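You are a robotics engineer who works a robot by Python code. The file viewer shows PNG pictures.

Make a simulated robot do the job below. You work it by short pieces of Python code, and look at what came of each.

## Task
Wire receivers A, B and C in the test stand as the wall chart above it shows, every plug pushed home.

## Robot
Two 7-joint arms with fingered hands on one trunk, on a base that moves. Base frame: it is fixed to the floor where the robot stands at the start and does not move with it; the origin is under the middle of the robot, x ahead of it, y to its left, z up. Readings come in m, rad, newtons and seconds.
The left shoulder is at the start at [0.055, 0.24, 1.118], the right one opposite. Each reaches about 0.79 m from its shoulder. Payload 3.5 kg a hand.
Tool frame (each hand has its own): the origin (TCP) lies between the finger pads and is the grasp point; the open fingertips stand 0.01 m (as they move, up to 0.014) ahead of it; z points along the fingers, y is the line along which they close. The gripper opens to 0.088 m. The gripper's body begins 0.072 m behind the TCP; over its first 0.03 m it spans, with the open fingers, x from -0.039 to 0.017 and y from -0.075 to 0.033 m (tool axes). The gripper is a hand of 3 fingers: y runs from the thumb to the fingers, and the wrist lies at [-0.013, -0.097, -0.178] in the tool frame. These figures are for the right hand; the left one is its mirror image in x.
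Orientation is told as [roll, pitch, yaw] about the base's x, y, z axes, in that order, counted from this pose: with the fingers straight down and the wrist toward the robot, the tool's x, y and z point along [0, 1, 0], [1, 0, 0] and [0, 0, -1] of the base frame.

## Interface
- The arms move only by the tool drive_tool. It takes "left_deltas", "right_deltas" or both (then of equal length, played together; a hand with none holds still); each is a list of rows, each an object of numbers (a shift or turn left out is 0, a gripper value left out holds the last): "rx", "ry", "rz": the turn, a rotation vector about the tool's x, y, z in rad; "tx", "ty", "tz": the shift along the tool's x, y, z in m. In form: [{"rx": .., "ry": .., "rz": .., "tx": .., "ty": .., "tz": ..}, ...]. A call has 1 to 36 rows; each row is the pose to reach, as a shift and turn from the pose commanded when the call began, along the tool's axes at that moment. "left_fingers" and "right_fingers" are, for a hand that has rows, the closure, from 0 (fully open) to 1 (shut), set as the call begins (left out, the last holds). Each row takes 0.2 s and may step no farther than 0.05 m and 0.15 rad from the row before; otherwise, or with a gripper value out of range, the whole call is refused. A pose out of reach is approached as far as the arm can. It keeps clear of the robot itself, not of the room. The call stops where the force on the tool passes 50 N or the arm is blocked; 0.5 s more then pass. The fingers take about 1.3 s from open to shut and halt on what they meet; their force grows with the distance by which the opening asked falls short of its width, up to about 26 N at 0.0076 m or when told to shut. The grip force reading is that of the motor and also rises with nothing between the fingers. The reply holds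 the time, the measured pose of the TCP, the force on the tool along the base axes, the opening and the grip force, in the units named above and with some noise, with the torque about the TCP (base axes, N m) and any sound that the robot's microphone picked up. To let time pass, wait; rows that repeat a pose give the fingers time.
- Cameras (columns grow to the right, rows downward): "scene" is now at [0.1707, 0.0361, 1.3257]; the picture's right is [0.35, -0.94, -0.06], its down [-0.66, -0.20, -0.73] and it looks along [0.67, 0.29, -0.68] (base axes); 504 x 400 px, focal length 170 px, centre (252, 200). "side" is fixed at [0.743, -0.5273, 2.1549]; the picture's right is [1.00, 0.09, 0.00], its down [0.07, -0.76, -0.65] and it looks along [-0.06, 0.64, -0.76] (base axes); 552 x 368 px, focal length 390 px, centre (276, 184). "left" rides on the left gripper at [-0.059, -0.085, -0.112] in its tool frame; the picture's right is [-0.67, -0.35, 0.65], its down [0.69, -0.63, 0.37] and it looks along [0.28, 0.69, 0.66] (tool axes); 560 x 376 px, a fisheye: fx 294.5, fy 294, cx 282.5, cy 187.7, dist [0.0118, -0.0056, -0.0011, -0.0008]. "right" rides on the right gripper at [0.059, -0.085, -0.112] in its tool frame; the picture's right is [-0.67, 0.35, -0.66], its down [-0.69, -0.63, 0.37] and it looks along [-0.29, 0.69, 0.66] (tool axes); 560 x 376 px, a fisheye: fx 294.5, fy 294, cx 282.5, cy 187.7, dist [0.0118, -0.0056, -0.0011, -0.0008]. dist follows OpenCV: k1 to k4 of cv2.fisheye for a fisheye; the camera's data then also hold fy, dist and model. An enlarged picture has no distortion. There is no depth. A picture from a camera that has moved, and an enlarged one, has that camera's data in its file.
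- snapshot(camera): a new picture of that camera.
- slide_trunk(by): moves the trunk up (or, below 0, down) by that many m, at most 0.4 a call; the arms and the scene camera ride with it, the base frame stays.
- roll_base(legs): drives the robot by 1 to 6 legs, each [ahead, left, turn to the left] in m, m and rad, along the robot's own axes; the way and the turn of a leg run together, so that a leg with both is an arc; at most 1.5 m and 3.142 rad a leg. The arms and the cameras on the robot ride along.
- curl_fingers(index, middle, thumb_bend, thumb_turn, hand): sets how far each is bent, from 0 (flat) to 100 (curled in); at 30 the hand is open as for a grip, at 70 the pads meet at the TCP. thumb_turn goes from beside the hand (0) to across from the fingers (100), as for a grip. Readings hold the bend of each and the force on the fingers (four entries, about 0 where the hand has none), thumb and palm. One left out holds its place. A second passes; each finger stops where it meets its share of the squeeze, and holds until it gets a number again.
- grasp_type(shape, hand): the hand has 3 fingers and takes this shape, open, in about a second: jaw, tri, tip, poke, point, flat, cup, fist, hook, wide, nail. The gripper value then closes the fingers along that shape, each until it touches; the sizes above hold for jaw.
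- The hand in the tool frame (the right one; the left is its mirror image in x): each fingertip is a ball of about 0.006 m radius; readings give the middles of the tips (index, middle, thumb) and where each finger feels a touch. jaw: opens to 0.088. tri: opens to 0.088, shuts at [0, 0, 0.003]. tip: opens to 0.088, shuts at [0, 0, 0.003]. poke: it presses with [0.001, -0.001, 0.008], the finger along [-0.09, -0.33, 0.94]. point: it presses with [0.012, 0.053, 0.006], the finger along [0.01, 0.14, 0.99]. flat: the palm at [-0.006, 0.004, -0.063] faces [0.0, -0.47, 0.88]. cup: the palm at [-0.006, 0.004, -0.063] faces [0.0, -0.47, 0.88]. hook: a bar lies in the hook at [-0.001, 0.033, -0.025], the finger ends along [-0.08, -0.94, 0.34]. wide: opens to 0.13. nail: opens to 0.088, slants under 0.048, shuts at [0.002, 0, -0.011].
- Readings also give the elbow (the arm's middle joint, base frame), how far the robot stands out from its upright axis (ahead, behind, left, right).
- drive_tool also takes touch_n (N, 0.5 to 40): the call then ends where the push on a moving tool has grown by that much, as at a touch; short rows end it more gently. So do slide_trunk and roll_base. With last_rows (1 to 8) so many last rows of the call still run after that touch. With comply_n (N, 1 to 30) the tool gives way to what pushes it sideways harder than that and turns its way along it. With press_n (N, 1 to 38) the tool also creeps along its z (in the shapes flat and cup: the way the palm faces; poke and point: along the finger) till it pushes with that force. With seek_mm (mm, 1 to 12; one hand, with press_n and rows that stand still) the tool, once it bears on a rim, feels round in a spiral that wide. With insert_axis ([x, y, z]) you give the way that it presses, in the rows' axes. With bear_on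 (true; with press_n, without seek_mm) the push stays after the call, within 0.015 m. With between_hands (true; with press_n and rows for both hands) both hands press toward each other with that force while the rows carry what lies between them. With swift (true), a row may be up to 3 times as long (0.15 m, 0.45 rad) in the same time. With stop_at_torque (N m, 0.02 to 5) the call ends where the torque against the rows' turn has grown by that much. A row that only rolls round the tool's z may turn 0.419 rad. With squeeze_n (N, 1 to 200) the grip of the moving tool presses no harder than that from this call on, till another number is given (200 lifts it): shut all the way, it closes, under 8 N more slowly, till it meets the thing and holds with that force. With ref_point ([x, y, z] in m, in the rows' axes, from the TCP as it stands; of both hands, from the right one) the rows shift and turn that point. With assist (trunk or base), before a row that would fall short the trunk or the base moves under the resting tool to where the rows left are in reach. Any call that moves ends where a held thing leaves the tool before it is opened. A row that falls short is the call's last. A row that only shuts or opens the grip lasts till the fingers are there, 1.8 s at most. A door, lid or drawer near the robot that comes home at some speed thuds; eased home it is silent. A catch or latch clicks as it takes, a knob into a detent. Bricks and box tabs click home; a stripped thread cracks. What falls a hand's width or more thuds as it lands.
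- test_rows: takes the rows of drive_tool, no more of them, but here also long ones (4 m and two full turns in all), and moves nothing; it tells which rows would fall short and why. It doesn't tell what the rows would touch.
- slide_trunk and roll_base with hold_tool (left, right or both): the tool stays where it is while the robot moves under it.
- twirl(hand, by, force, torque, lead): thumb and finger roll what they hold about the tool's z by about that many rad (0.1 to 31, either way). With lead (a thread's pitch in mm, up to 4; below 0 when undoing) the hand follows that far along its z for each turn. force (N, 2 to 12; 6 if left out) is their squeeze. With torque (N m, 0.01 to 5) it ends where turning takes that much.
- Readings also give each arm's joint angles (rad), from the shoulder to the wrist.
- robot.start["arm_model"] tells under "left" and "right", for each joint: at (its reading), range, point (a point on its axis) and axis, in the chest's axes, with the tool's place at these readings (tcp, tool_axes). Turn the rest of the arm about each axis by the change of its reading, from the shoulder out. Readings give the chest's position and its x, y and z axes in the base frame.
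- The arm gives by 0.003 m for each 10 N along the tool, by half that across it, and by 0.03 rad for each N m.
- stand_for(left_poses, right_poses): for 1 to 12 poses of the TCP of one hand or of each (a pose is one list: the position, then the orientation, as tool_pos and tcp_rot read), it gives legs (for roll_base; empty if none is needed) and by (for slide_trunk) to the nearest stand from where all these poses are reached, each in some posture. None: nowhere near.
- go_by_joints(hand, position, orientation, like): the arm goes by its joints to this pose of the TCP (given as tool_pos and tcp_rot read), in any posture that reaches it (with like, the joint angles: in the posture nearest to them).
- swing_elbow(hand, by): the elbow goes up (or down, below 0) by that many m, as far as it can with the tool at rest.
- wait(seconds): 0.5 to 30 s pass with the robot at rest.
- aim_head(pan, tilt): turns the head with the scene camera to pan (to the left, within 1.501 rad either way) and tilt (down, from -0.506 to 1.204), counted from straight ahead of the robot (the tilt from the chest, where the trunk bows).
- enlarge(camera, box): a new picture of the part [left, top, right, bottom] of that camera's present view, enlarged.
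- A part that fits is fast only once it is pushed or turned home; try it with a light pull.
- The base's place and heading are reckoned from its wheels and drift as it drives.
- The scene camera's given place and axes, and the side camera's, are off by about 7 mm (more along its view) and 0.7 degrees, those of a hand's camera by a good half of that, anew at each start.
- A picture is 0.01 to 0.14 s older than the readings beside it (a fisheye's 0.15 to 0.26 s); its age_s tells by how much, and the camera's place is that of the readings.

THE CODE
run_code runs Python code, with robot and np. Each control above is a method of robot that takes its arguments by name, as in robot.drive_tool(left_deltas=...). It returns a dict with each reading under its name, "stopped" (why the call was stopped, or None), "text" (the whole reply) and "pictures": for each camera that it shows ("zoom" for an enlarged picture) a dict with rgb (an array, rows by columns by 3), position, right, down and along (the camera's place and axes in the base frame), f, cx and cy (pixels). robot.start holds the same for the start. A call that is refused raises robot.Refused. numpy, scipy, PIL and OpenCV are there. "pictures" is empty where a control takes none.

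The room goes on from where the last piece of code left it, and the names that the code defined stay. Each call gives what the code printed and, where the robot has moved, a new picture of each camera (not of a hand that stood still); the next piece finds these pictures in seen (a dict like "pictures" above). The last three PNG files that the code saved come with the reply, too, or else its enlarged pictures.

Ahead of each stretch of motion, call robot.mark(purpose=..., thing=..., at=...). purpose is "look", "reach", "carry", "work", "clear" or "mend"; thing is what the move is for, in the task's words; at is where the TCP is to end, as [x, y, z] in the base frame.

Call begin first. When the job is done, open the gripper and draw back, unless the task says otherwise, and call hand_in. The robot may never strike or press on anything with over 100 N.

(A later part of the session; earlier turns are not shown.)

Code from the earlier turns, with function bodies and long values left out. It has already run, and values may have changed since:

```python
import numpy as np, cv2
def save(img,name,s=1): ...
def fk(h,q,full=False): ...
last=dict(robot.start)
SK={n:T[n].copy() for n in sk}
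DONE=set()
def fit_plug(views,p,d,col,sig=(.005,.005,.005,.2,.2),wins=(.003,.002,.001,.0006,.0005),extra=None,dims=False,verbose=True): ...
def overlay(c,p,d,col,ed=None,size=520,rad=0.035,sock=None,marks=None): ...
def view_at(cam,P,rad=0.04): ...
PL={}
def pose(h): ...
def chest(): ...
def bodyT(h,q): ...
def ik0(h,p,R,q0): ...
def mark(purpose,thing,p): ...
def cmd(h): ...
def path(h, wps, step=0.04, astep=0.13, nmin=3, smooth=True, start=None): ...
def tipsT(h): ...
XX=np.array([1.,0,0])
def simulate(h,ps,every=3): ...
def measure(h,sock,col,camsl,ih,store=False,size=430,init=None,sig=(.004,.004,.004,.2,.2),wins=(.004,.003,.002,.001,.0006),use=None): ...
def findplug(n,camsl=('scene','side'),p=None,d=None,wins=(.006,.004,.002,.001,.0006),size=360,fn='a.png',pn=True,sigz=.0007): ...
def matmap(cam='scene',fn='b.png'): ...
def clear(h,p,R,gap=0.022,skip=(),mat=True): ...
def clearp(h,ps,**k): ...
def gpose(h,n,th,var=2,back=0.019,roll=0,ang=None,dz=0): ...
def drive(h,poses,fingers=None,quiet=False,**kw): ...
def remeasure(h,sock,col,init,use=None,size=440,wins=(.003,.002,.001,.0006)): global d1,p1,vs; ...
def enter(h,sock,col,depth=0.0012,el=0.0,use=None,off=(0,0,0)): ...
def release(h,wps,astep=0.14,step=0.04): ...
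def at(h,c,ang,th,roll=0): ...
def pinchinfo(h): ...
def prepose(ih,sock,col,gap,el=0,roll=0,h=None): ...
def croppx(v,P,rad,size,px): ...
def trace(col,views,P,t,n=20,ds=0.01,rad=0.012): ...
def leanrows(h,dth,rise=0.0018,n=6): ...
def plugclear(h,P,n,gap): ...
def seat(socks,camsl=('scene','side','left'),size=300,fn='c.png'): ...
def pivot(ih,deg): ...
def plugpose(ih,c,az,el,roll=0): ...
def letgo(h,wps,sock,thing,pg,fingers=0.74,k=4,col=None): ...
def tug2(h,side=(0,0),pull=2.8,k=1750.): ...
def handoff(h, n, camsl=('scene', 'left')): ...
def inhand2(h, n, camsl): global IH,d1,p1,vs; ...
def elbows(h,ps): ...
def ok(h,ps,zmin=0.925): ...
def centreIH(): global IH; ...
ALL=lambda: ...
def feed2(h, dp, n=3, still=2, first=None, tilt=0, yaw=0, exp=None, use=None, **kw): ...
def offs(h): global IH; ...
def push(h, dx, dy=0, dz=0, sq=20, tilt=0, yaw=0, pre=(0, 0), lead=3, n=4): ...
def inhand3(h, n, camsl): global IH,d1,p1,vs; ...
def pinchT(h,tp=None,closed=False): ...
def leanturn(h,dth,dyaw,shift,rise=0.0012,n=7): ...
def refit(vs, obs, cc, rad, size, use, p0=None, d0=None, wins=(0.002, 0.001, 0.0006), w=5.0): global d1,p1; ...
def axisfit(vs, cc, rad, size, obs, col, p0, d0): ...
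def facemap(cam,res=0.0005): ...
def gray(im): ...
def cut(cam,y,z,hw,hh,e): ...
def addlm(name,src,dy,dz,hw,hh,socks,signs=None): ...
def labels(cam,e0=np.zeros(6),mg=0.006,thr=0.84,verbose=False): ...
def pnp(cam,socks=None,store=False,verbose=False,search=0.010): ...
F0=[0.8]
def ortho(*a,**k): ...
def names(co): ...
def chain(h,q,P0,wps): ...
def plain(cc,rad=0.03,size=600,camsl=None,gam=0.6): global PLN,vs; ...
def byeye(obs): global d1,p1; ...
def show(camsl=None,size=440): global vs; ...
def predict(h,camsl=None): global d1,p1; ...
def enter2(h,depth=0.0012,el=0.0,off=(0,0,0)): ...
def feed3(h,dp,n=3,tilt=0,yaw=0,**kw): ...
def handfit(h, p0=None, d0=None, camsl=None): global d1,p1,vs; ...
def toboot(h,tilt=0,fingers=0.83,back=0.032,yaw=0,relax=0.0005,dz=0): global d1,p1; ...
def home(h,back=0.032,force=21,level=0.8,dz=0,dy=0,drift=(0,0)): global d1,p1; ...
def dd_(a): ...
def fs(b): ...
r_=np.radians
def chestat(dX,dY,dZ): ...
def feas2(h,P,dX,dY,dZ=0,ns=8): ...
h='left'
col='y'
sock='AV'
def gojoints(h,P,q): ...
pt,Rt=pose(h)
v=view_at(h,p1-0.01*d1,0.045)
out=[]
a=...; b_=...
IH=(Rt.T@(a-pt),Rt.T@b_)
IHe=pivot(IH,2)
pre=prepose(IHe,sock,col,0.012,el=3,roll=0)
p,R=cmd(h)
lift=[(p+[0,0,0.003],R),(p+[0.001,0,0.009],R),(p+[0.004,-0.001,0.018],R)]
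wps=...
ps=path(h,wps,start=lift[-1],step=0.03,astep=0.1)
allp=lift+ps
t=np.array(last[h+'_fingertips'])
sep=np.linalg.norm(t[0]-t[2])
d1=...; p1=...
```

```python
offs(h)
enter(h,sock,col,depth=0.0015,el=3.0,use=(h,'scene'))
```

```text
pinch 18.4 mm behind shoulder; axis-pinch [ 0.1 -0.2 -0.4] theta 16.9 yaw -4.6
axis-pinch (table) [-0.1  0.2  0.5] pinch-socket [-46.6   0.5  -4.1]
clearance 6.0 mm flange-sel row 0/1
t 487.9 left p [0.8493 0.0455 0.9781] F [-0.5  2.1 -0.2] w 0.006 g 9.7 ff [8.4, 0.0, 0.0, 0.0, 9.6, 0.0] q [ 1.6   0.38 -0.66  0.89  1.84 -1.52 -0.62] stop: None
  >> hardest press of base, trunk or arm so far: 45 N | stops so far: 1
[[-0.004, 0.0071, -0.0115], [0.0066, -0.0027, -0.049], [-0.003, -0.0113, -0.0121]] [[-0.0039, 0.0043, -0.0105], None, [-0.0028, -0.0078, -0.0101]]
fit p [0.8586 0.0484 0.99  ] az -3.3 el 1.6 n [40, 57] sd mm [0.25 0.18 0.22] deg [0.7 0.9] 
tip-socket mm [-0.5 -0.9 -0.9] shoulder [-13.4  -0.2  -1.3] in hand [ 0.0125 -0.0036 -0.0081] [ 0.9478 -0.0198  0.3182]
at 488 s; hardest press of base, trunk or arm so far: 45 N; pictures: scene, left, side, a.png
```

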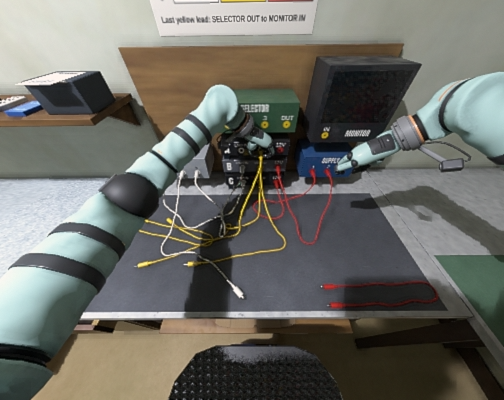

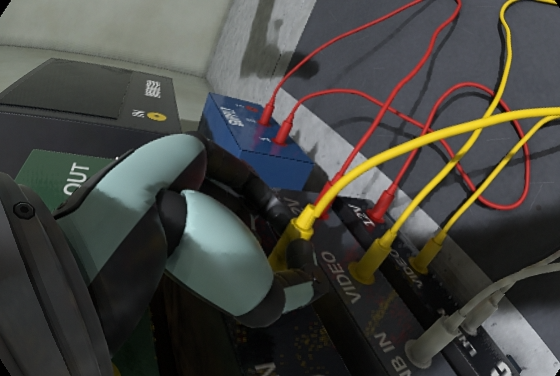

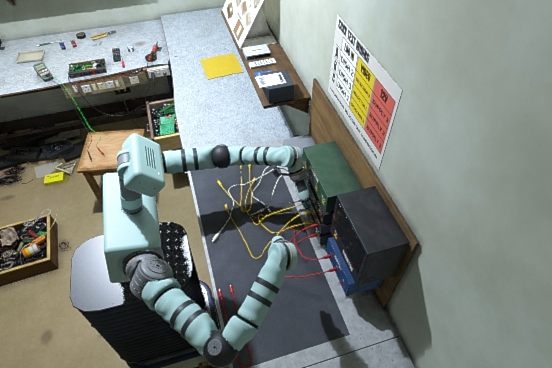

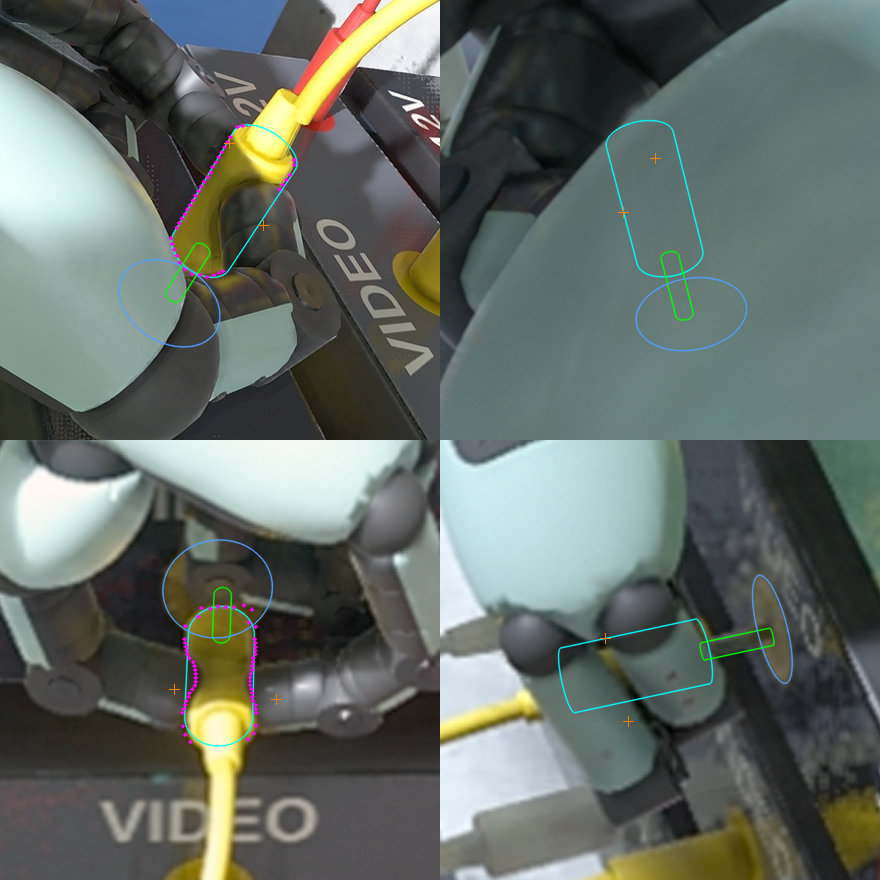

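```python
F0[0]=0
r=feed2(h,[0.006,0,0],n=4,first=(0.0006,0.0004),tilt=3,yaw=1.5,use=(h,'scene'))
```

```text
clear (np.float64(0.0090332910430544), 'midPIP', 'rec')
t 489.4 left p [0.8545 0.0442 0.9791] F [-5.8  0.8  0.3] w 0.0061 g 10.0 ff [10.0, 0.1, 0.0, 0.1, 10.5, 0.0] q [ 1.58  0.39 -0.66  0.93  1.78 -1.47 -0.62] stop: None
  >> hardest press of base, trunk or arm so far: 45 N | stops so far: 1
[[-0.004, 0.0071, -0.0115], [0.0066, -0.0027, -0.049], [-0.0037, -0.0112, -0.012]] [[-0.0023, 0.0037, -0.0087], None, [-0.0032, -0.0061, -0.0096]]
fit p [0.8626 0.049  0.9903] az -2.0 el 4.9 n [40, 56] sd mm [0.26 0.19 0.22] deg [0.6 0.8] 
tip-socket mm [ 3.6 -0.1  0.1] shoulder [-9.4  0.4 -1. ] in hand [ 0.0115 -0.0053 -0.0072] [ 0.9502 -0.0238  0.3107]
at 489 s; hardest press of base, trunk or arm so far: 45 N; pictures: scene, left, side, a.png
```

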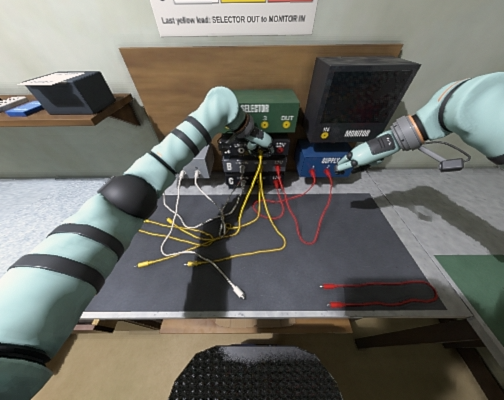

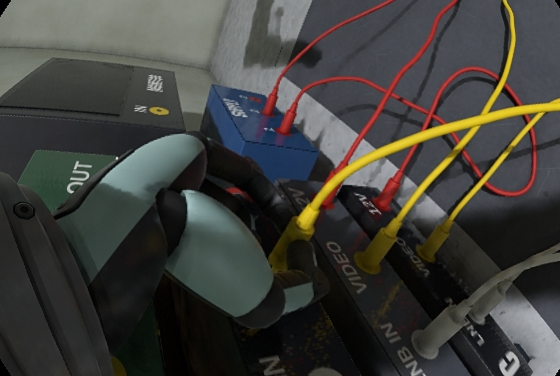

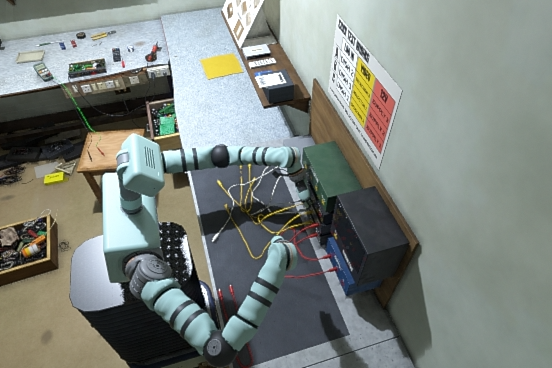

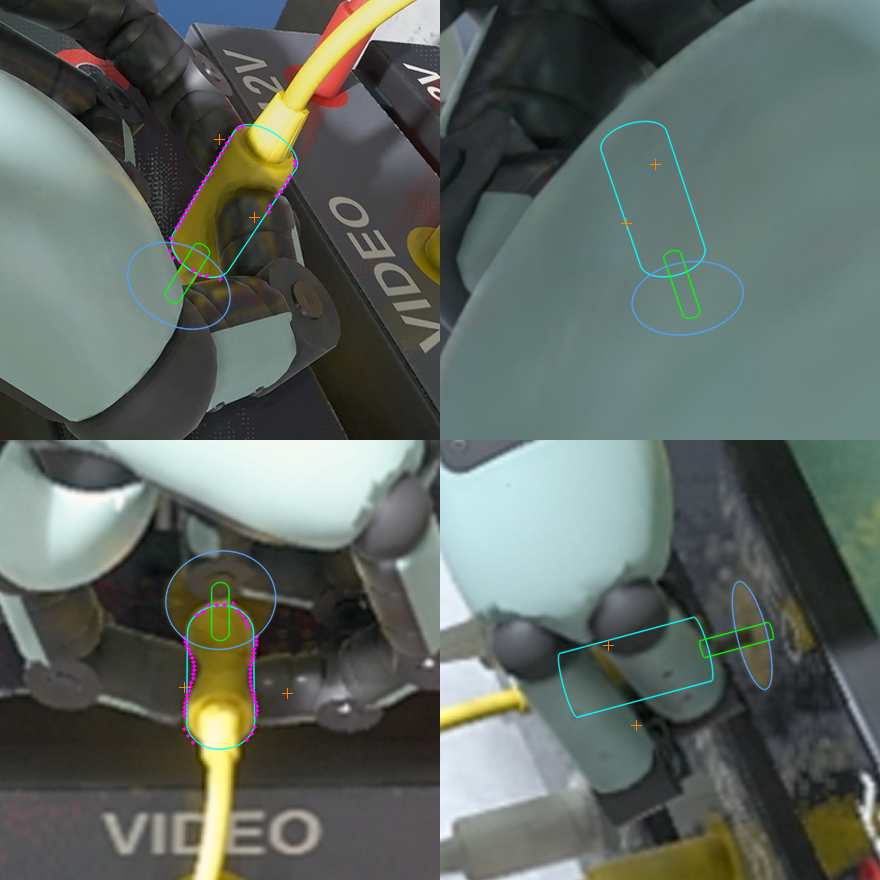

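```python
r=feed2(h,[0.0035,-0.0004,0.0008],n=3,first=(0,0.0008),tilt=2,use=(h,'scene'))
```

```text
clear (np.float64(0.006257714359446893), 'midPIP', 'rec')
t 490.7 left p [0.8583 0.0444 0.9806] F [-6.9 -0.3 -1.6] w 0.0061 g 9.5 ff [11.0, 0.0, 0.1, 0.0, 11.0, 0.1] q [ 1.58  0.39 -0.67  0.95  1.75 -1.44 -0.63] stop: None
  >> hardest press of base, trunk or arm so far: 45 N | stops so far: 1
[[-0.004, 0.0071, -0.0115], [0.0066, -0.0027, -0.049], [-0.0037, -0.0112, -0.012]] [[-0.0027, 0.0043, -0.0099], None, [-0.0026, -0.0071, -0.0097]]
fit p [0.8671 0.0483 0.9907] az -3.0 el 1.1 n [36, 50] sd mm [0.27 0.2  0.23] deg [0.6 0.7] 
tip-socket mm [ 8.1 -1.  -0.3] shoulder [-4.9 -0.3 -0.6] in hand [ 0.012  -0.0044 -0.0055] [0.9156 0.0019 0.402 ]
at 491 s; hardest press of base, trunk or arm so far: 45 N; pictures: scene, left, side, a.png
```

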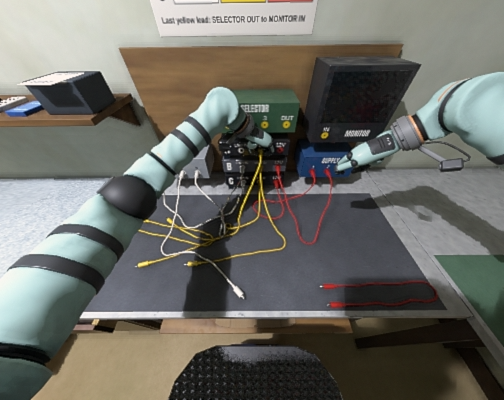

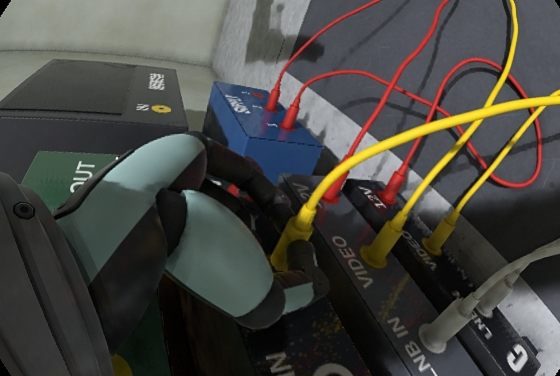

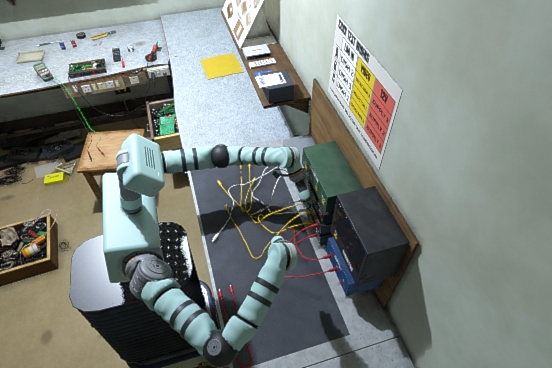

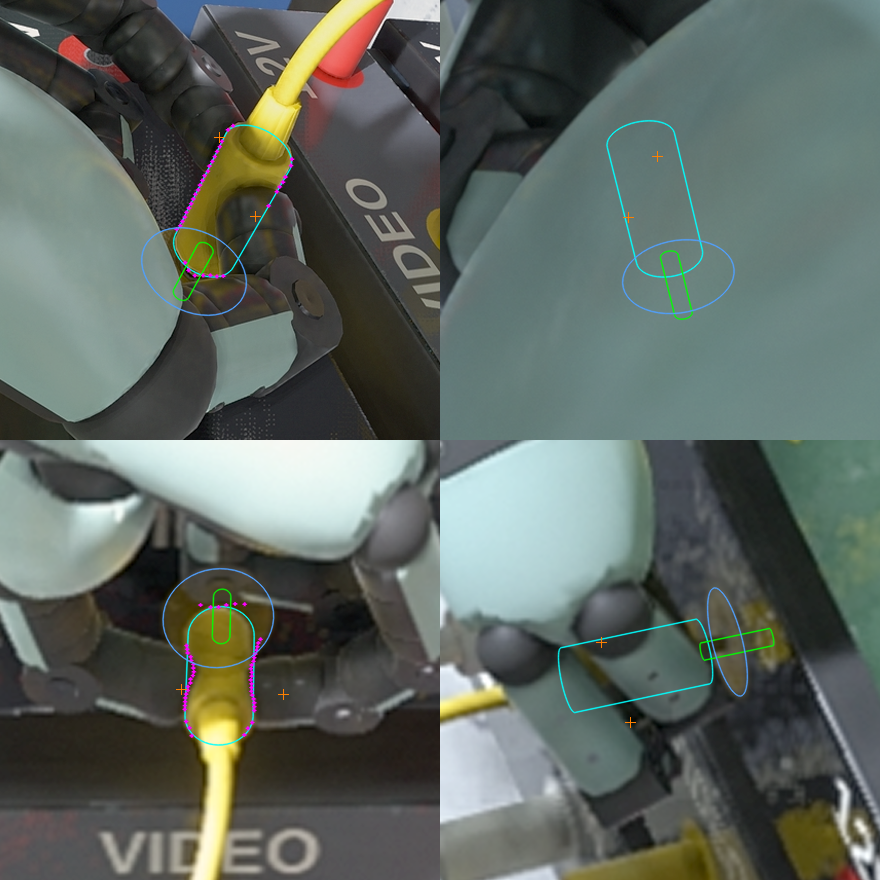

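```python
r=feed3(h,[0.008,0.0002,0.0],n=5,tilt=6,squeeze_n=13)
if 'snap' in r['text']: p1,d1=SK[sock]-XX*0.0003,XX;show()
else: remeasure(h,sock,col,(SK[sock]-XX*0.002,XX),(h,'scene'))
```

```text
clear (np.float64(-0.0007781693062199266), 'thDIP', 'rec')
t 492.2 left p [0.866  0.0445 0.9823] F [-11.6   1.   -3.6] w 0.0061 g 13.0 ff [12.3, 0.0, 0.1, 0.1, 12.8, 0.0] q [ 1.55  0.41 -0.67  1.02  1.65 -1.36 -0.67] stop: None
  >> hardest press of base, trunk or arm so far: 45 N | stops so far: 1
[[-0.003, 0.0089, -0.01], [0.0066, -0.0027, -0.049], [-0.0042, -0.0097, -0.0117]] [[-0.0014, 0.0044, -0.0094], None, [-0.0048, -0.007, -0.012]]
fit p [0.8678 0.0482 0.9917] az 0.5 el -2.3 n [40, 47] sd mm [0.29 0.2  0.22] deg [0.7 0.7] 
tip-socket mm [ 8.7 -0.2 -0.1] shoulder [-4.2 -0.4  0.4] in hand [ 0.0061 -0.004  -0.0072] [ 0.8341 -0.0621  0.5481]
at 492 s; hardest press of base, trunk or arm so far: 45 N; pictures: scene, left, side, a.png
```

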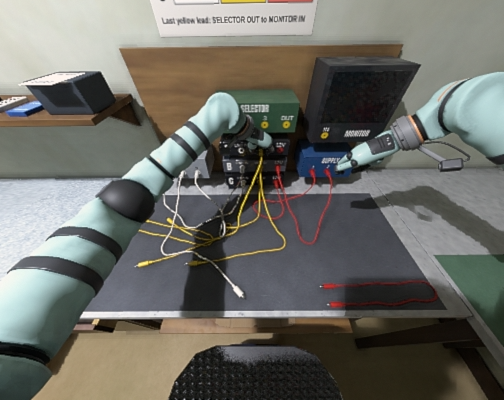

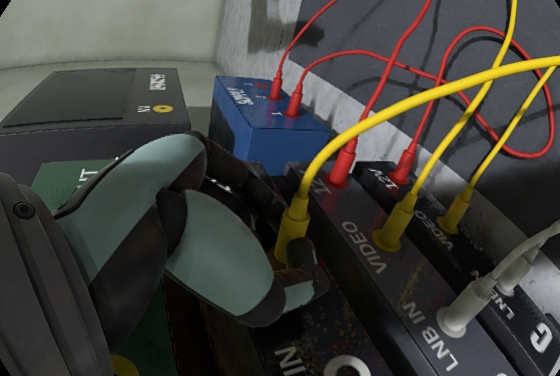

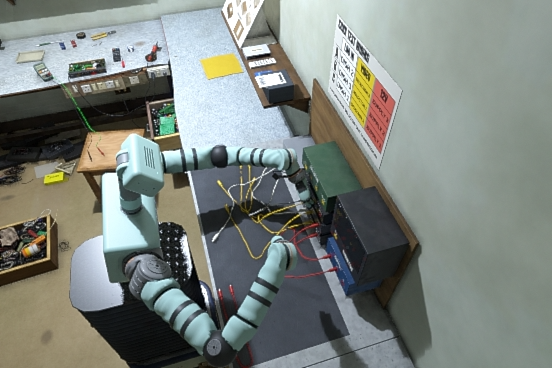

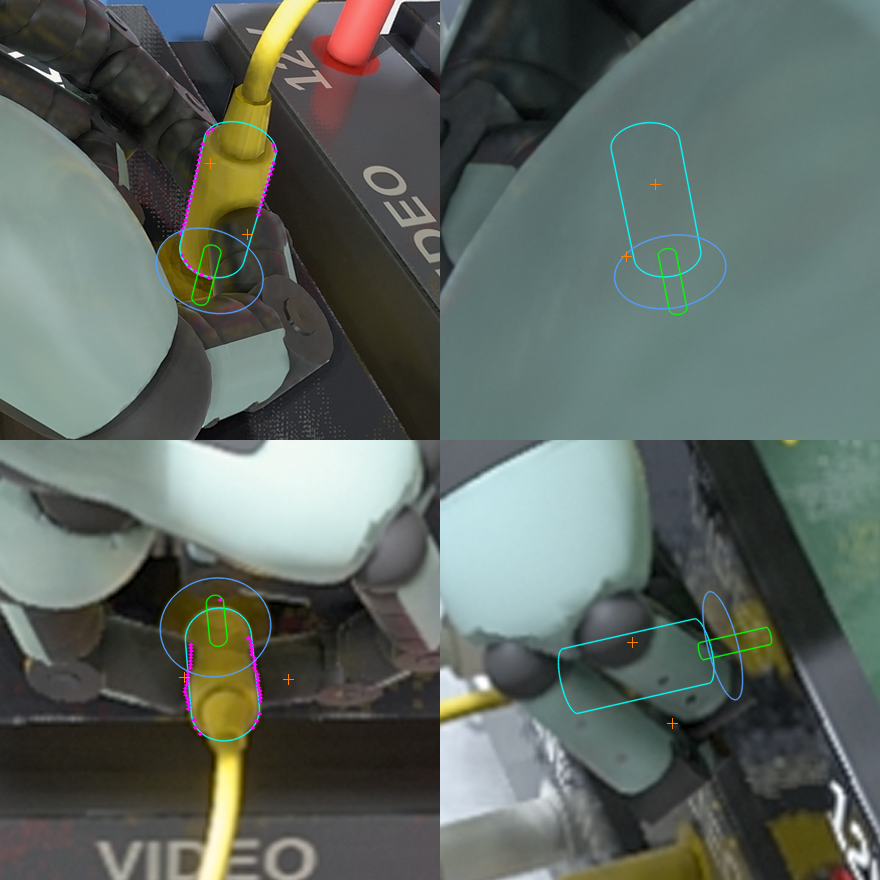

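```python
toboot(h,tilt=-3,fingers=0.83)
remeasure(h,sock,col,(p1,d1),(h,'scene'))
```

```text
move [-26.9  -1.1   1. ]
clearance 3.4 mm thDIP-rec row 0/7
t 493.7 left p [0.8412 0.0453 0.9829] F [-0.1  0.4  0.1] w 0.0162 g 0.2 ff [0.0, 0.0, 0.0, 0.0, 0.1, 0.0] q [ 1.52  0.45 -0.69  1.16  1.68 -1.41 -0.53] stop: None
  >> hardest press of base, trunk or arm so far: 45 N | stops so far: 1
fit p [0.8676 0.0502 0.9902] az 3.5 el -3.9 n [15, 36] sd mm [0.5  0.22 0.37] deg [0.7 1. ] 
tip-socket mm [ 8.6  2.4 -2. ] shoulder [-4.4  1.6 -1.1] in hand [ 0.0265 -0.0063  0.006 ] [ 0.8425 -0.1098  0.5273]
at 494 s; hardest press of base, trunk or arm so far: 45 N; pictures: scene, left, side, a.png
```

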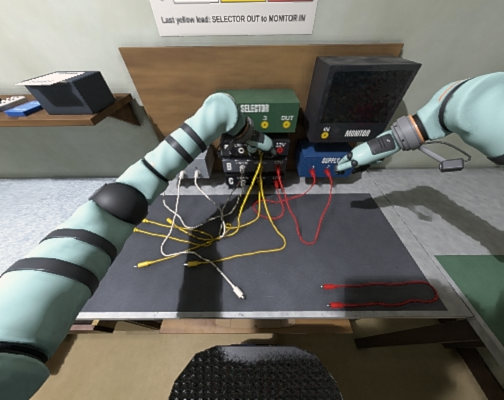

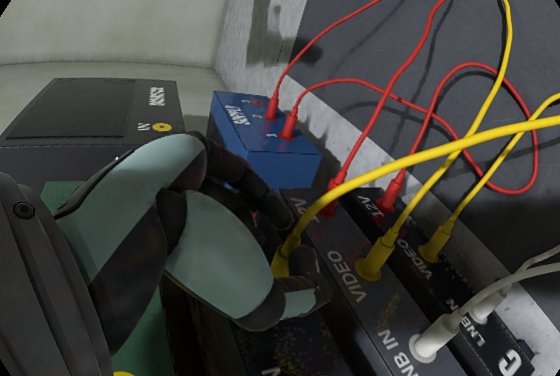

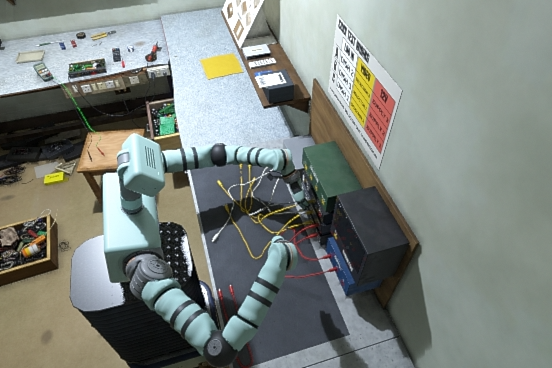

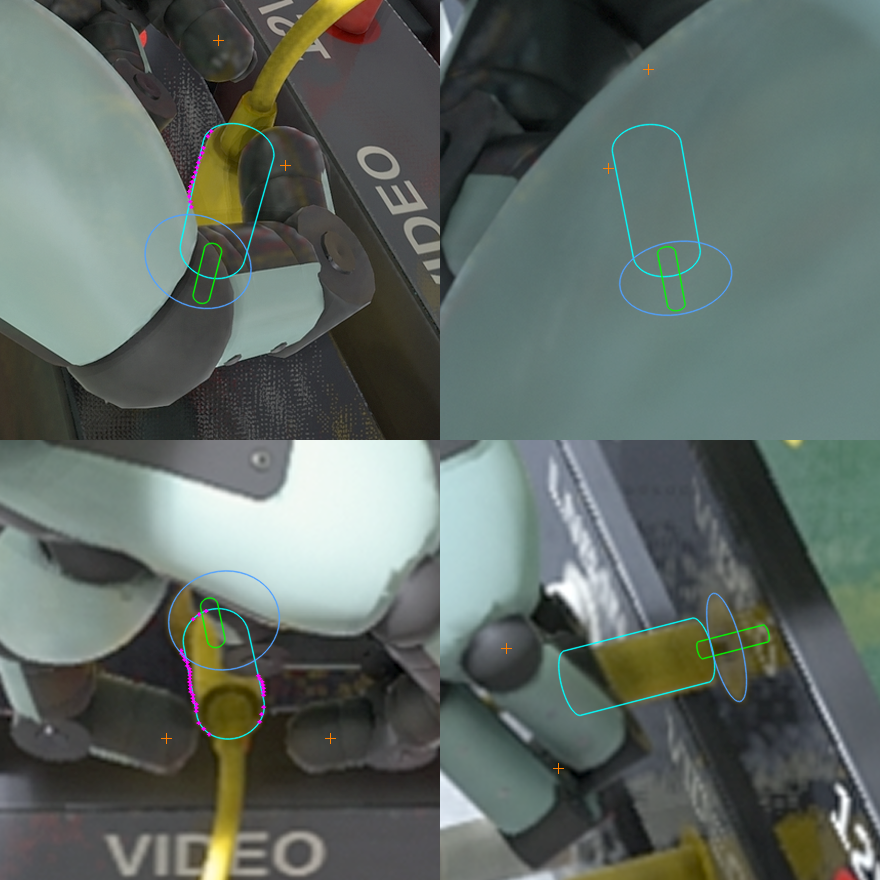

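```python
p1,d1=SK[sock]+[-0.0044,-0.0002,0.0],XX
r=home(h,force=13)
```

```text
centre [ 3.1 -0.9  0.3] push 12.6 level [0. 0. 0.]
t 495.0 left p [0.8446 0.0449 0.9824] F [-0.8  0.8 -0.9] w 0.0044 g 3.5 ff [4.6, 0.0, 0.0, 0.0, 6.0, 0.0] q [ 1.52  0.44 -0.68  1.14  1.68 -1.41 -0.55] stop: None
  >> hardest press of base, trunk or arm so far: 45 N | stops so far: 1
[[-0.0038  0.0052 -0.0104]
 [-0.0034 -0.0095 -0.0124]] [[-0.001, 0.0006, -0.0081], None, [-0.0017, -0.0061, -0.0072]]
clearance 10.4 mm thDIP-rec row 5/7
t 496.5 left p [0.8502 0.0425 0.9851] F [-21.5   1.8   0. ] w 0.0029 g 8.7 ff [20.4, 0.0, 0.0, 0.1, 12.7, 0.1] q [ 1.55  0.42 -0.68  1.06  1.69 -1.4  -0.6 ] stop: None
  >> heard: snap | hardest press of base, trunk or arm so far: 45 N | stops so far: 1
[[-0.0039, 0.0057, -0.0106], [0.0071, -0.0024, -0.0487], [-0.0048, -0.0104, -0.012]] [[-0.0013, 0.0013, -0.0064], None, [-0.0034, -0.0065, -0.0058]]
tip-socket mm [12.7  0.   0. ] az 0.0 el 0.0
at 497 s; hardest press of base, trunk or arm so far: 45 N; pictures: scene, left, side, a.png
```

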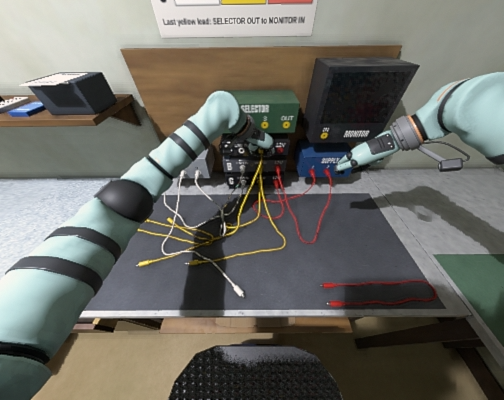

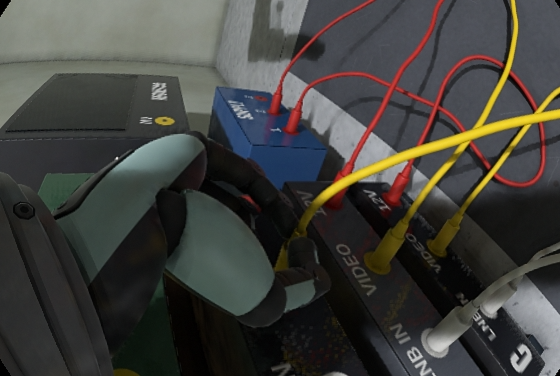

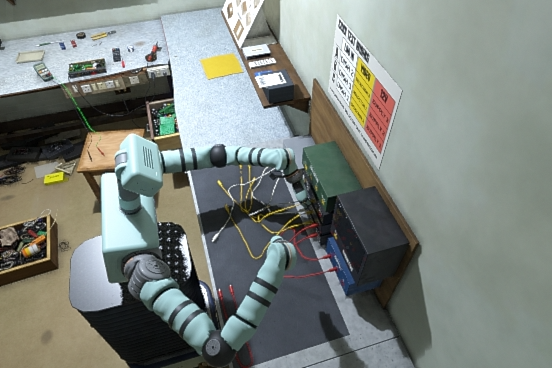

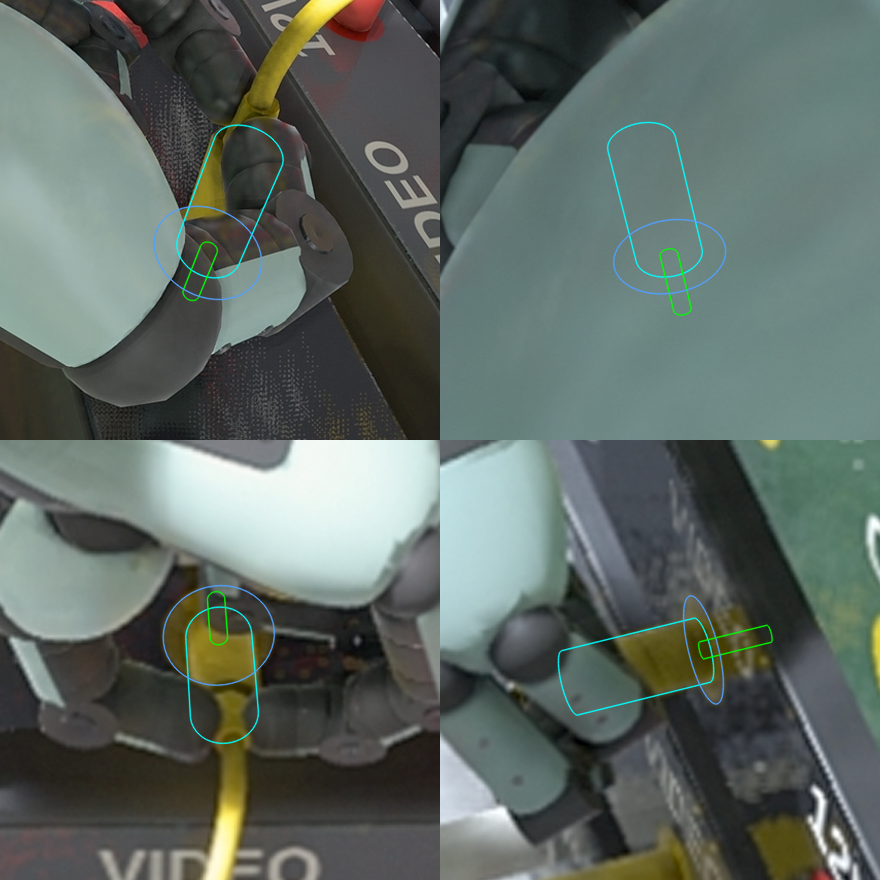

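```python
F=tug2(h,(0,0),pull=2.5,k=1950.);print(F);print(last[h+'_fingertips'])
show()
im=matmap()
```

```text
t 497.7 left p [0.8465 0.0441 0.9824] F [ 3.   1.3 -0.3] w 0.0004 g 7.7 ff [6.3, 0.1, 0.0, 0.1, 6.8, 0.0] q [ 1.53  0.44 -0.68  1.13  1.68 -1.41 -0.55] stop: None
  >> hardest press of base, trunk or arm so far: 45 N | stops so far: 1
[ 2.9801  1.311  -0.3   ]
[[-0.0036, 0.004, -0.0106], [0.0071, -0.0024, -0.0487], [-0.0013, -0.0107, -0.0111]]
tip-socket mm [12.7  0.   0. ] az 0.0 el 0.0
at 498 s; hardest press of base, trunk or arm so far: 45 N; pictures: scene, right, left, side, a.png, b.png
```

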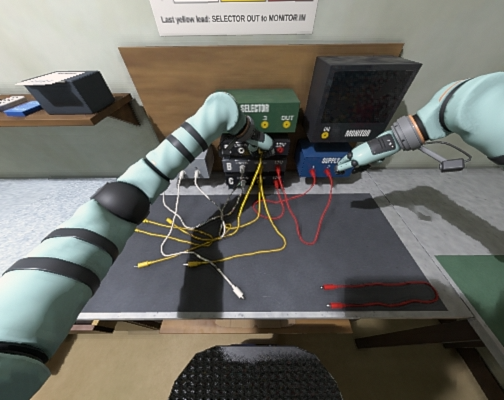

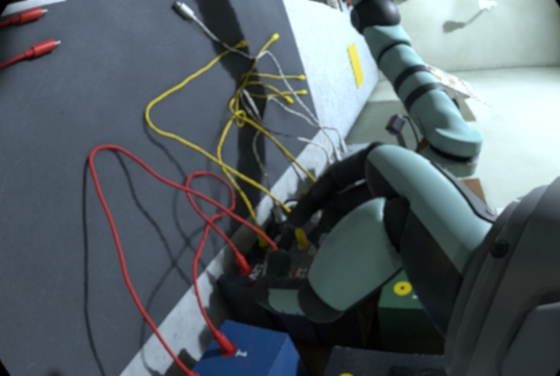

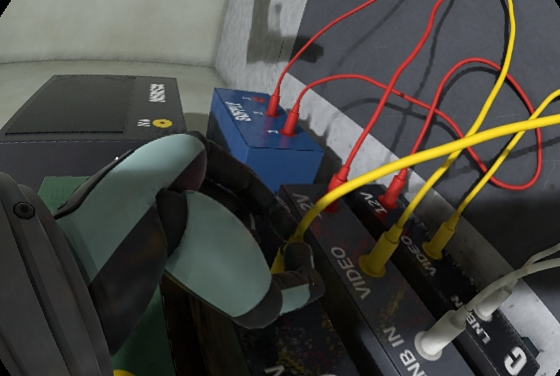

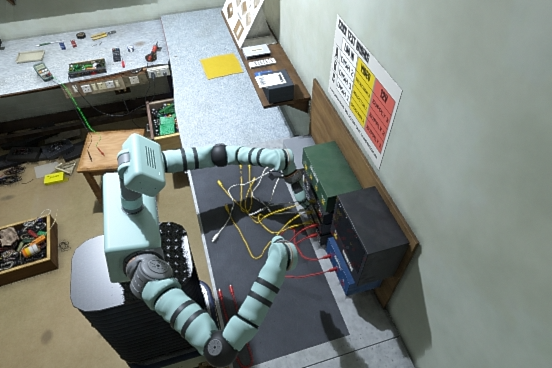

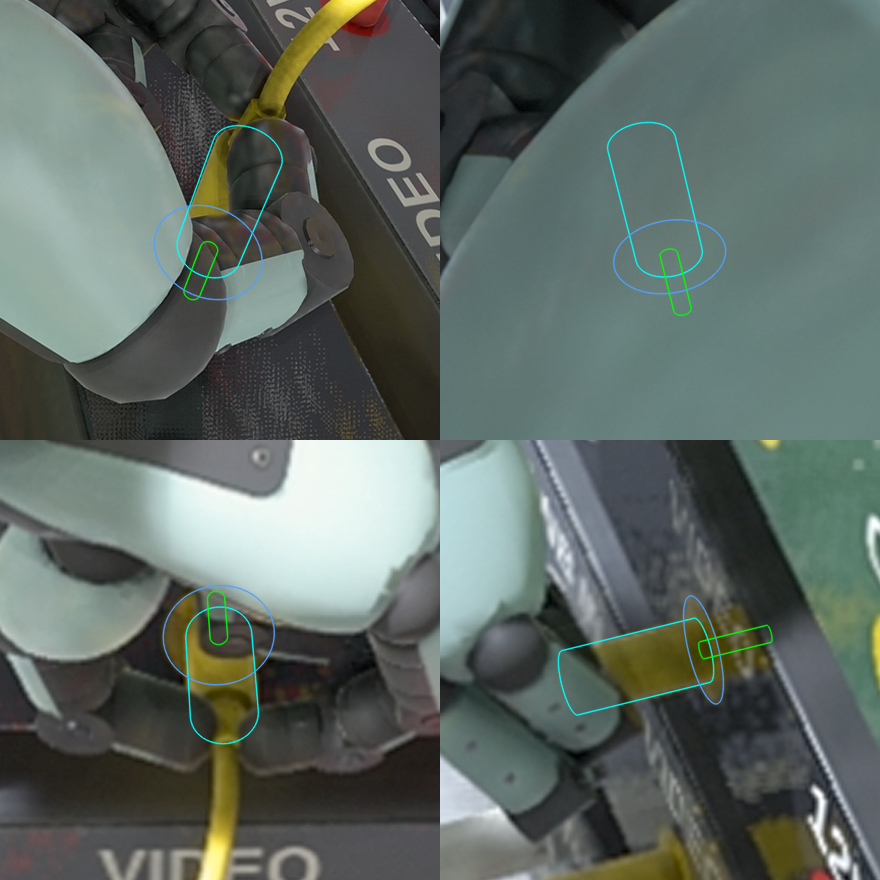

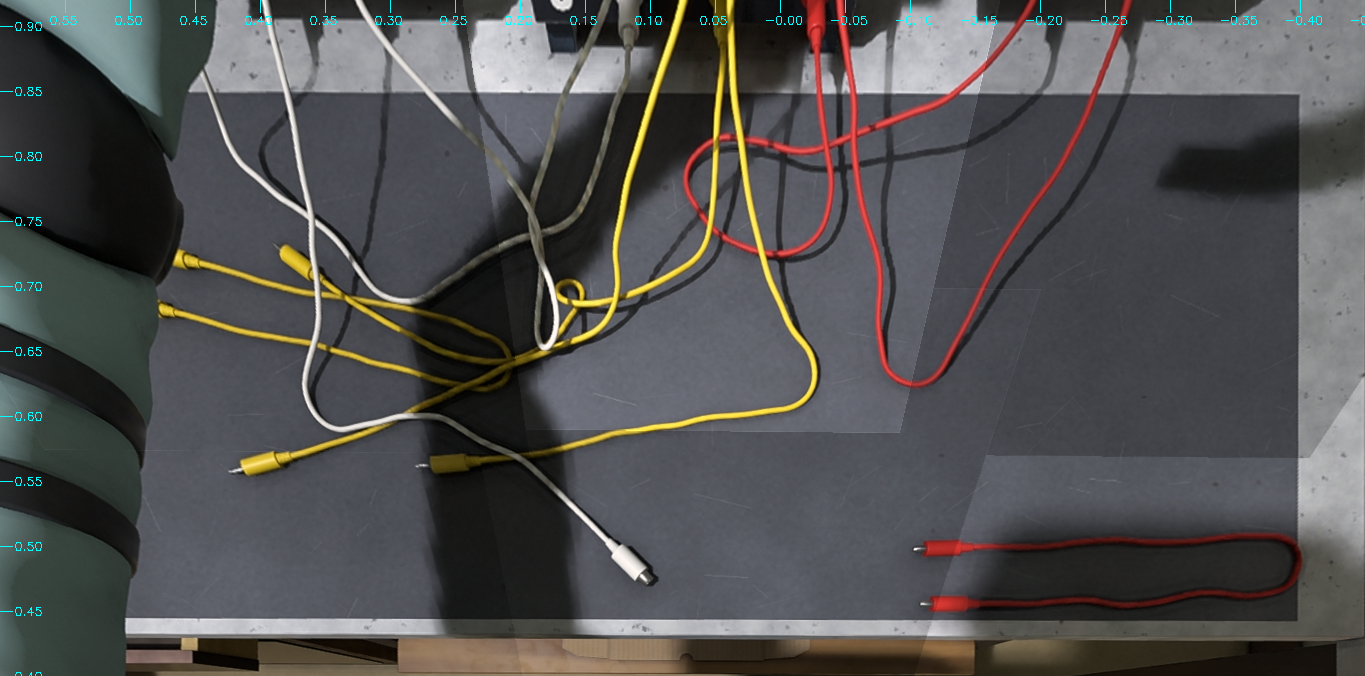

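```python
DONE.add('AV')
im=findplug('w1a',('scene','side'),p=(0.479,0.108),d=dd_(-132),fn='a.png')
aw=np.degrees(np.arctan2(PL['w1a'][1][1],PL['w1a'][1][0]))
q0=np.array(last['left_joint angles']);P0=cmd('left')
for ang in (aw,aw+10,aw+20):
    P=gpose('left','w1a',r_(34),back=0.0185,ang=r_(ang))
    wps=[at('left',[0.80,0.06,1.03],r_(-10),r_(30)),at('left',[0.62,0.10,0.98],r_(-65),r_(30)),(P[0]+[0,0,0.05],P[1]),P]
    out,mm=chain('left',q0,P0,wps);print(round(ang),'margin %.2f'%mm,'err %.3f'%max(o[1] for o in out),np.round(out[-1][0],2),'elbow',np.round(out[-1][2],2),min(o[2][2] for o in out))
    b=feas2('left',P,0,0);print('   ',{k:(None if v is None else (np.round(v[0],2),round(v[1],2),round(v[2],3))) for k,v in b.items()})
    b=feas2('right',gpose('right','w1a',r_(34),back=0.0185,ang=r_(ang)),0,0);print('   R',{k:(None if v is None else (np.round(v[0],2),round(v[1],2),round(v[2],3))) for k,v in b.items()})
```

```text
fit p [0.4773 0.1068 0.8083] az -134.3 el -0.0 n [50, 49] sd mm [0.13 0.12 0.19] deg [0.4 0.5] 
-134 margin 0.00 err 0.015 [ 1.25  0.58 -1.21  1.76  2.76 -2.23 -1.85] elbow [0.54 0.39 0.97] 0.9736338490379722
    {-1: (array([ 1.36,  0.62, -1.35,  1.76,  2.74, -2.05, -2.01]), np.float64(0.12), np.float64(1.004)), 1: (array([ 1.4 ,  0.62, -1.4 ,  1.76, -1.72,  1.99, -0.23]), np.float64(0.75), np.float64(1.014))}
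   R {-1: (array([ 1.88, -0.09, -1.75,  1.44,  2.72, -2.5 , -2.84]), np.float64(0.14), np.float64(1.084)), 1: (array([ 2.1 , -0.15, -1.92,  1.44, -1.9 ,  2.11, -1.47]), np.float64(0.25), np.float64(1.133))}
-124 margin 0.00 err 0.001 [ 1.02  0.54 -0.95  1.8   2.76 -2.42 -1.54] elbow [0.51 0.4  0.92] 0.9198809676846839
    {-1: (array([ 1.26,  0.66, -1.25,  1.81,  2.67, -1.99, -1.9 ]), np.float64(0.19), np.float64(0.985)), 1: (array([ 1.29,  0.67, -1.29,  1.81, -1.73,  1.94, -0.07]), np.float64(0.7), np.float64(0.994))}
   R {-1: (array([ 2.3 , -0.23, -2.03,  1.5 ,  2.62, -1.84,  2.84]), np.float64(0.16), np.float64(1.168)), 1: (array([ 2.14, -0.17, -1.92,  1.51, -1.96,  2.06, -1.51]), np.float64(0.23), np.float64(1.141))}
-114 margin 0.10 err 0.000 [ 0.94  0.56 -0.87  1.86  2.66 -2.32 -1.49] elbow [0.49 0.41 0.91] 0.905556613715573
    {-1: (array([ 1.15,  0.7 , -1.14,  1.86,  2.59, -1.92, -1.8 ]), np.float64(0.27), np.float64(0.967)), 1: (array([ 1.18,  0.71, -1.18,  1.86, -1.75,  1.88,  0.11]), np.float64(0.65), np.float64(0.974))}
   R {-1: (array([ 2.3 , -0.22, -2.  ,  1.58,  2.48, -1.82,  2.8 ]), np.float64(0.18), np.float64(1.171)), 1: (array([ 2.18, -0.18, -1.92,  1.58, -2.02,  2.01, -1.54]), np.float64(0.23), np.float64(1.149))}
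at 498 s; hardest press of base, trunk or arm so far: 45 N; pictures: a.png
```

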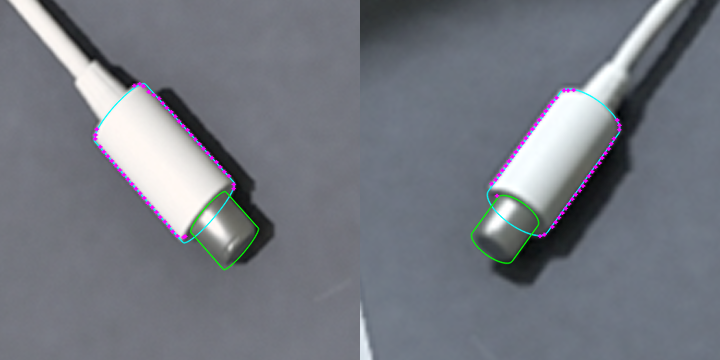

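```python
h='left';n_='w1a';ANG=r_(aw+8)
pg,Rg=gpose(h,n_,r_(34),back=0.0185,ang=ANG);hov=(pg+[0,0,0.05],Rg)
qg,e_,m_=ik0(h,pg,Rg,[1.45,0.62,-1.42,1.8,2.66,-1.85,-2.08]);print(qg,m_,bodyT(h,qg)[3])
qh,e_,m_=ik0(h,*hov,qg);print(qh,m_,bodyT(h,qh)[3])
p,R=cmd(h);wp=at(h,[0.765,0.06,1.035],r_(-15),r_(30))
ps=release(h,[wp]);clearp(h,ps[2:],gap=0.02,skip=('AV',));assert ok(h,ps)
qw=simulate(h,ps,every=9)
pc,Rc=chest()
for s in np.linspace(0,1,7):
    p_,R_,P_,A_=fk(h,qw+(qh-qw)*s,True);print(np.round(Rc@p_+pc,2),'wrist',np.round(Rc@P_[5]+pc,2),'elbow',np.round(Rc@P_[3]+pc,2),'%.3f'%clear(h,Rc@p_+pc,Rc@R_)[0])
mark('clear','yellow lead plug in receiver A VIDEO',wp[0])
r=drive(h,ps,fingers=0.76,squeeze_n=200)
plain(SK['AV']-XX*0.015,rad=0.05,camsl=('scene','side'))
```

```text
[ 1.4055  0.6816 -1.4277  1.8014  2.6953 -1.8302 -2.0758] 0.1670136141318772 [0.5551 0.4007 1.0228]
[ 1.5034  0.7329 -1.3985  1.8727  2.8128 -1.8487 -2.0157] 0.049552130819999096 [0.5607 0.4055 1.0568]
clearance 29.7 mm thDIP-rec row 0/4
elbow lowest [0.569 0.374 1.052] row 5 end [0.57 0.37 1.05] ikerr 0.000
    [0.847 0.045 0.984] [ 1.53  0.44 -0.68  1.12  1.68 -1.41 -0.57] 0.0 [0.58 0.32 1.05]
    [0.771 0.058 1.026] [ 1.47  0.59 -0.63  1.48  1.89 -1.55 -0.5 ] 0.0 [0.57 0.37 1.05]
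min margin 0.84
[0.77 0.06 1.03] wrist [0.72 0.17 1.19] elbow [0.57 0.37 1.05] 0.067
[0.73 0.05 0.99] wrist [0.71 0.15 1.16] elbow [0.57 0.38 1.05] 0.079
[0.69 0.05 0.95] wrist [0.69 0.14 1.13] elbow [0.57 0.38 1.05] 0.112
[0.64 0.05 0.91] wrist [0.67 0.13 1.1 ] elbow [0.57 0.39 1.05] 0.119
[0.59 0.07 0.88] wrist [0.66 0.12 1.07] elbow [0.56 0.39 1.06] 0.092
[0.54 0.09 0.86] wrist [0.64 0.12 1.04] elbow [0.56 0.4  1.06] 0.072
[0.49 0.11 0.85] wrist [0.62 0.13 1.  ] elbow [0.56 0.41 1.06] 0.062
t 500.0 left p [0.77   0.0554 1.0259] F [-1.  -0.2  0.3] w 0.0206 g 0.1 ff [0.0, 0.0, 0.0, 0.0, 0.1, 0.0] q [ 1.47  0.59 -0.64  1.49  1.89 -1.55 -0.49] stop: None
  >> hardest press of base, trunk or arm so far: 45 N | stops so far: 1
['scene', 'side']
at 500 s; hardest press of base, trunk or arm so far: 45 N; pictures: scene, left, side, a.png
```

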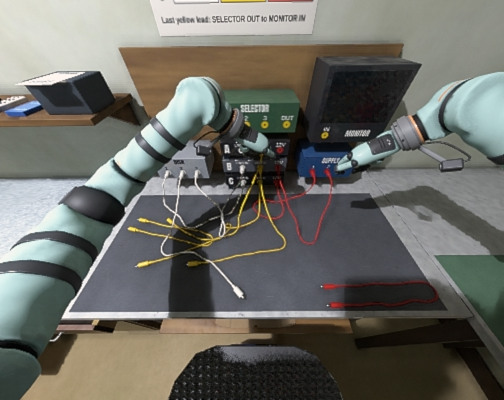

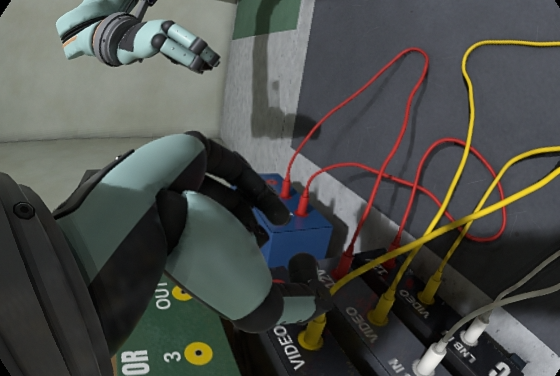

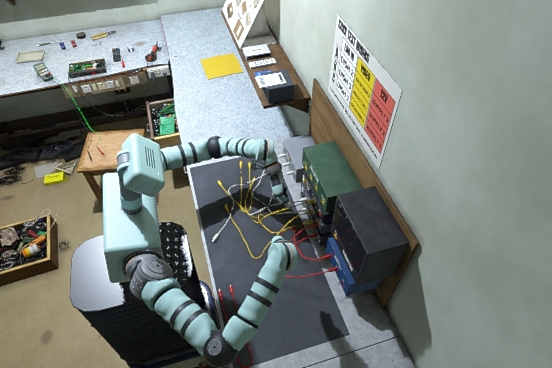

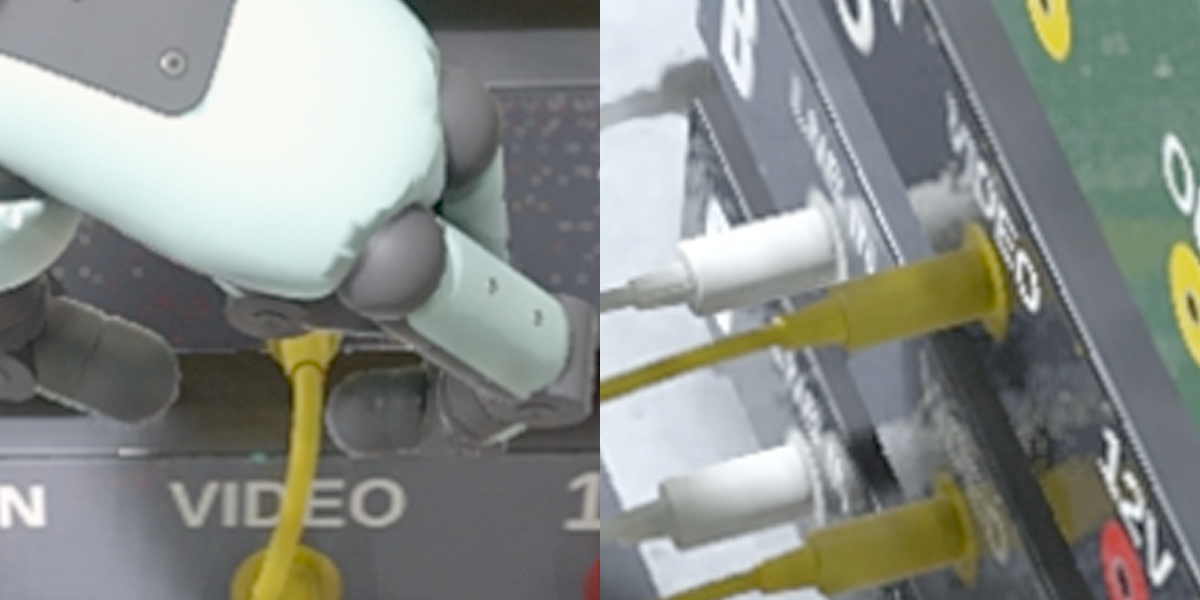

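```python
ANG=r_(aw+10);col='w';sock='AL'
pg,Rg=gpose(h,n_,r_(33),back=0.0185,ang=ANG);hov=(pg+[0,0,0.04],Rg)
b=feas2(h,hov,0,0);qh=b[-1][0];print(b[-1])
qg,e_,m_=ik0(h,pg,Rg,qh);print(qg,m_,bodyT(h,qg)[3])
if bodyT(h,qg)[3][2]>0.955 and b[-1][1]>0.08:
    mark('reach','white lead plug',pg)
    r=gojoints(h,hov,qh)
    e,im=handoff(h,n_,('scene','side'));save(im,'a.png');print(last[h+'_fingertips'])
```

```text
(array([ 1.3538,  0.7059, -1.2469,  1.8767,  2.7637, -1.9756, -1.8488]), np.float64(0.09864206287944333), np.float64(1.0159127125518495))
[ 1.2736  0.6665 -1.2662  1.8187  2.6673 -1.9737 -1.8999] 0.195085491777375 [0.5416 0.4068 0.9892]
t 501.7 left p [0.4848 0.114  0.8387] F [-0.2  0.8 -0.6] w 0.0206 g 0.1 ff [0.0, 0.1, 0.0, 0.0, 0.1, 0.0] q [ 1.34  0.7  -1.23  1.88  2.76 -1.99 -1.83] stop: None
None
fit p [0.4774 0.1068 0.8082] az -134.0 el 0.0 n [50, 47] sd mm [0.14 0.15 0.21] deg [0.4 0.5] 
fit p [0.4743 0.1058 0.8083] az -134.8 el 0.0 n [42] sd mm [0.22 0.18 0.01] deg [0.6 0.5] 
true-reading mm [ 3.1  1.  -0.1] deg 0.7 reading-cmd [-0.9 -0.3  0.3]
[[-0.0021, 0.0172, -0.0098], [0.007, -0.0037, -0.0388], [-0.0019, -0.0174, -0.0114]]
at 502 s; hardest press of base, trunk or arm so far: 45 N; pictures: scene, left, side, a.png
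```

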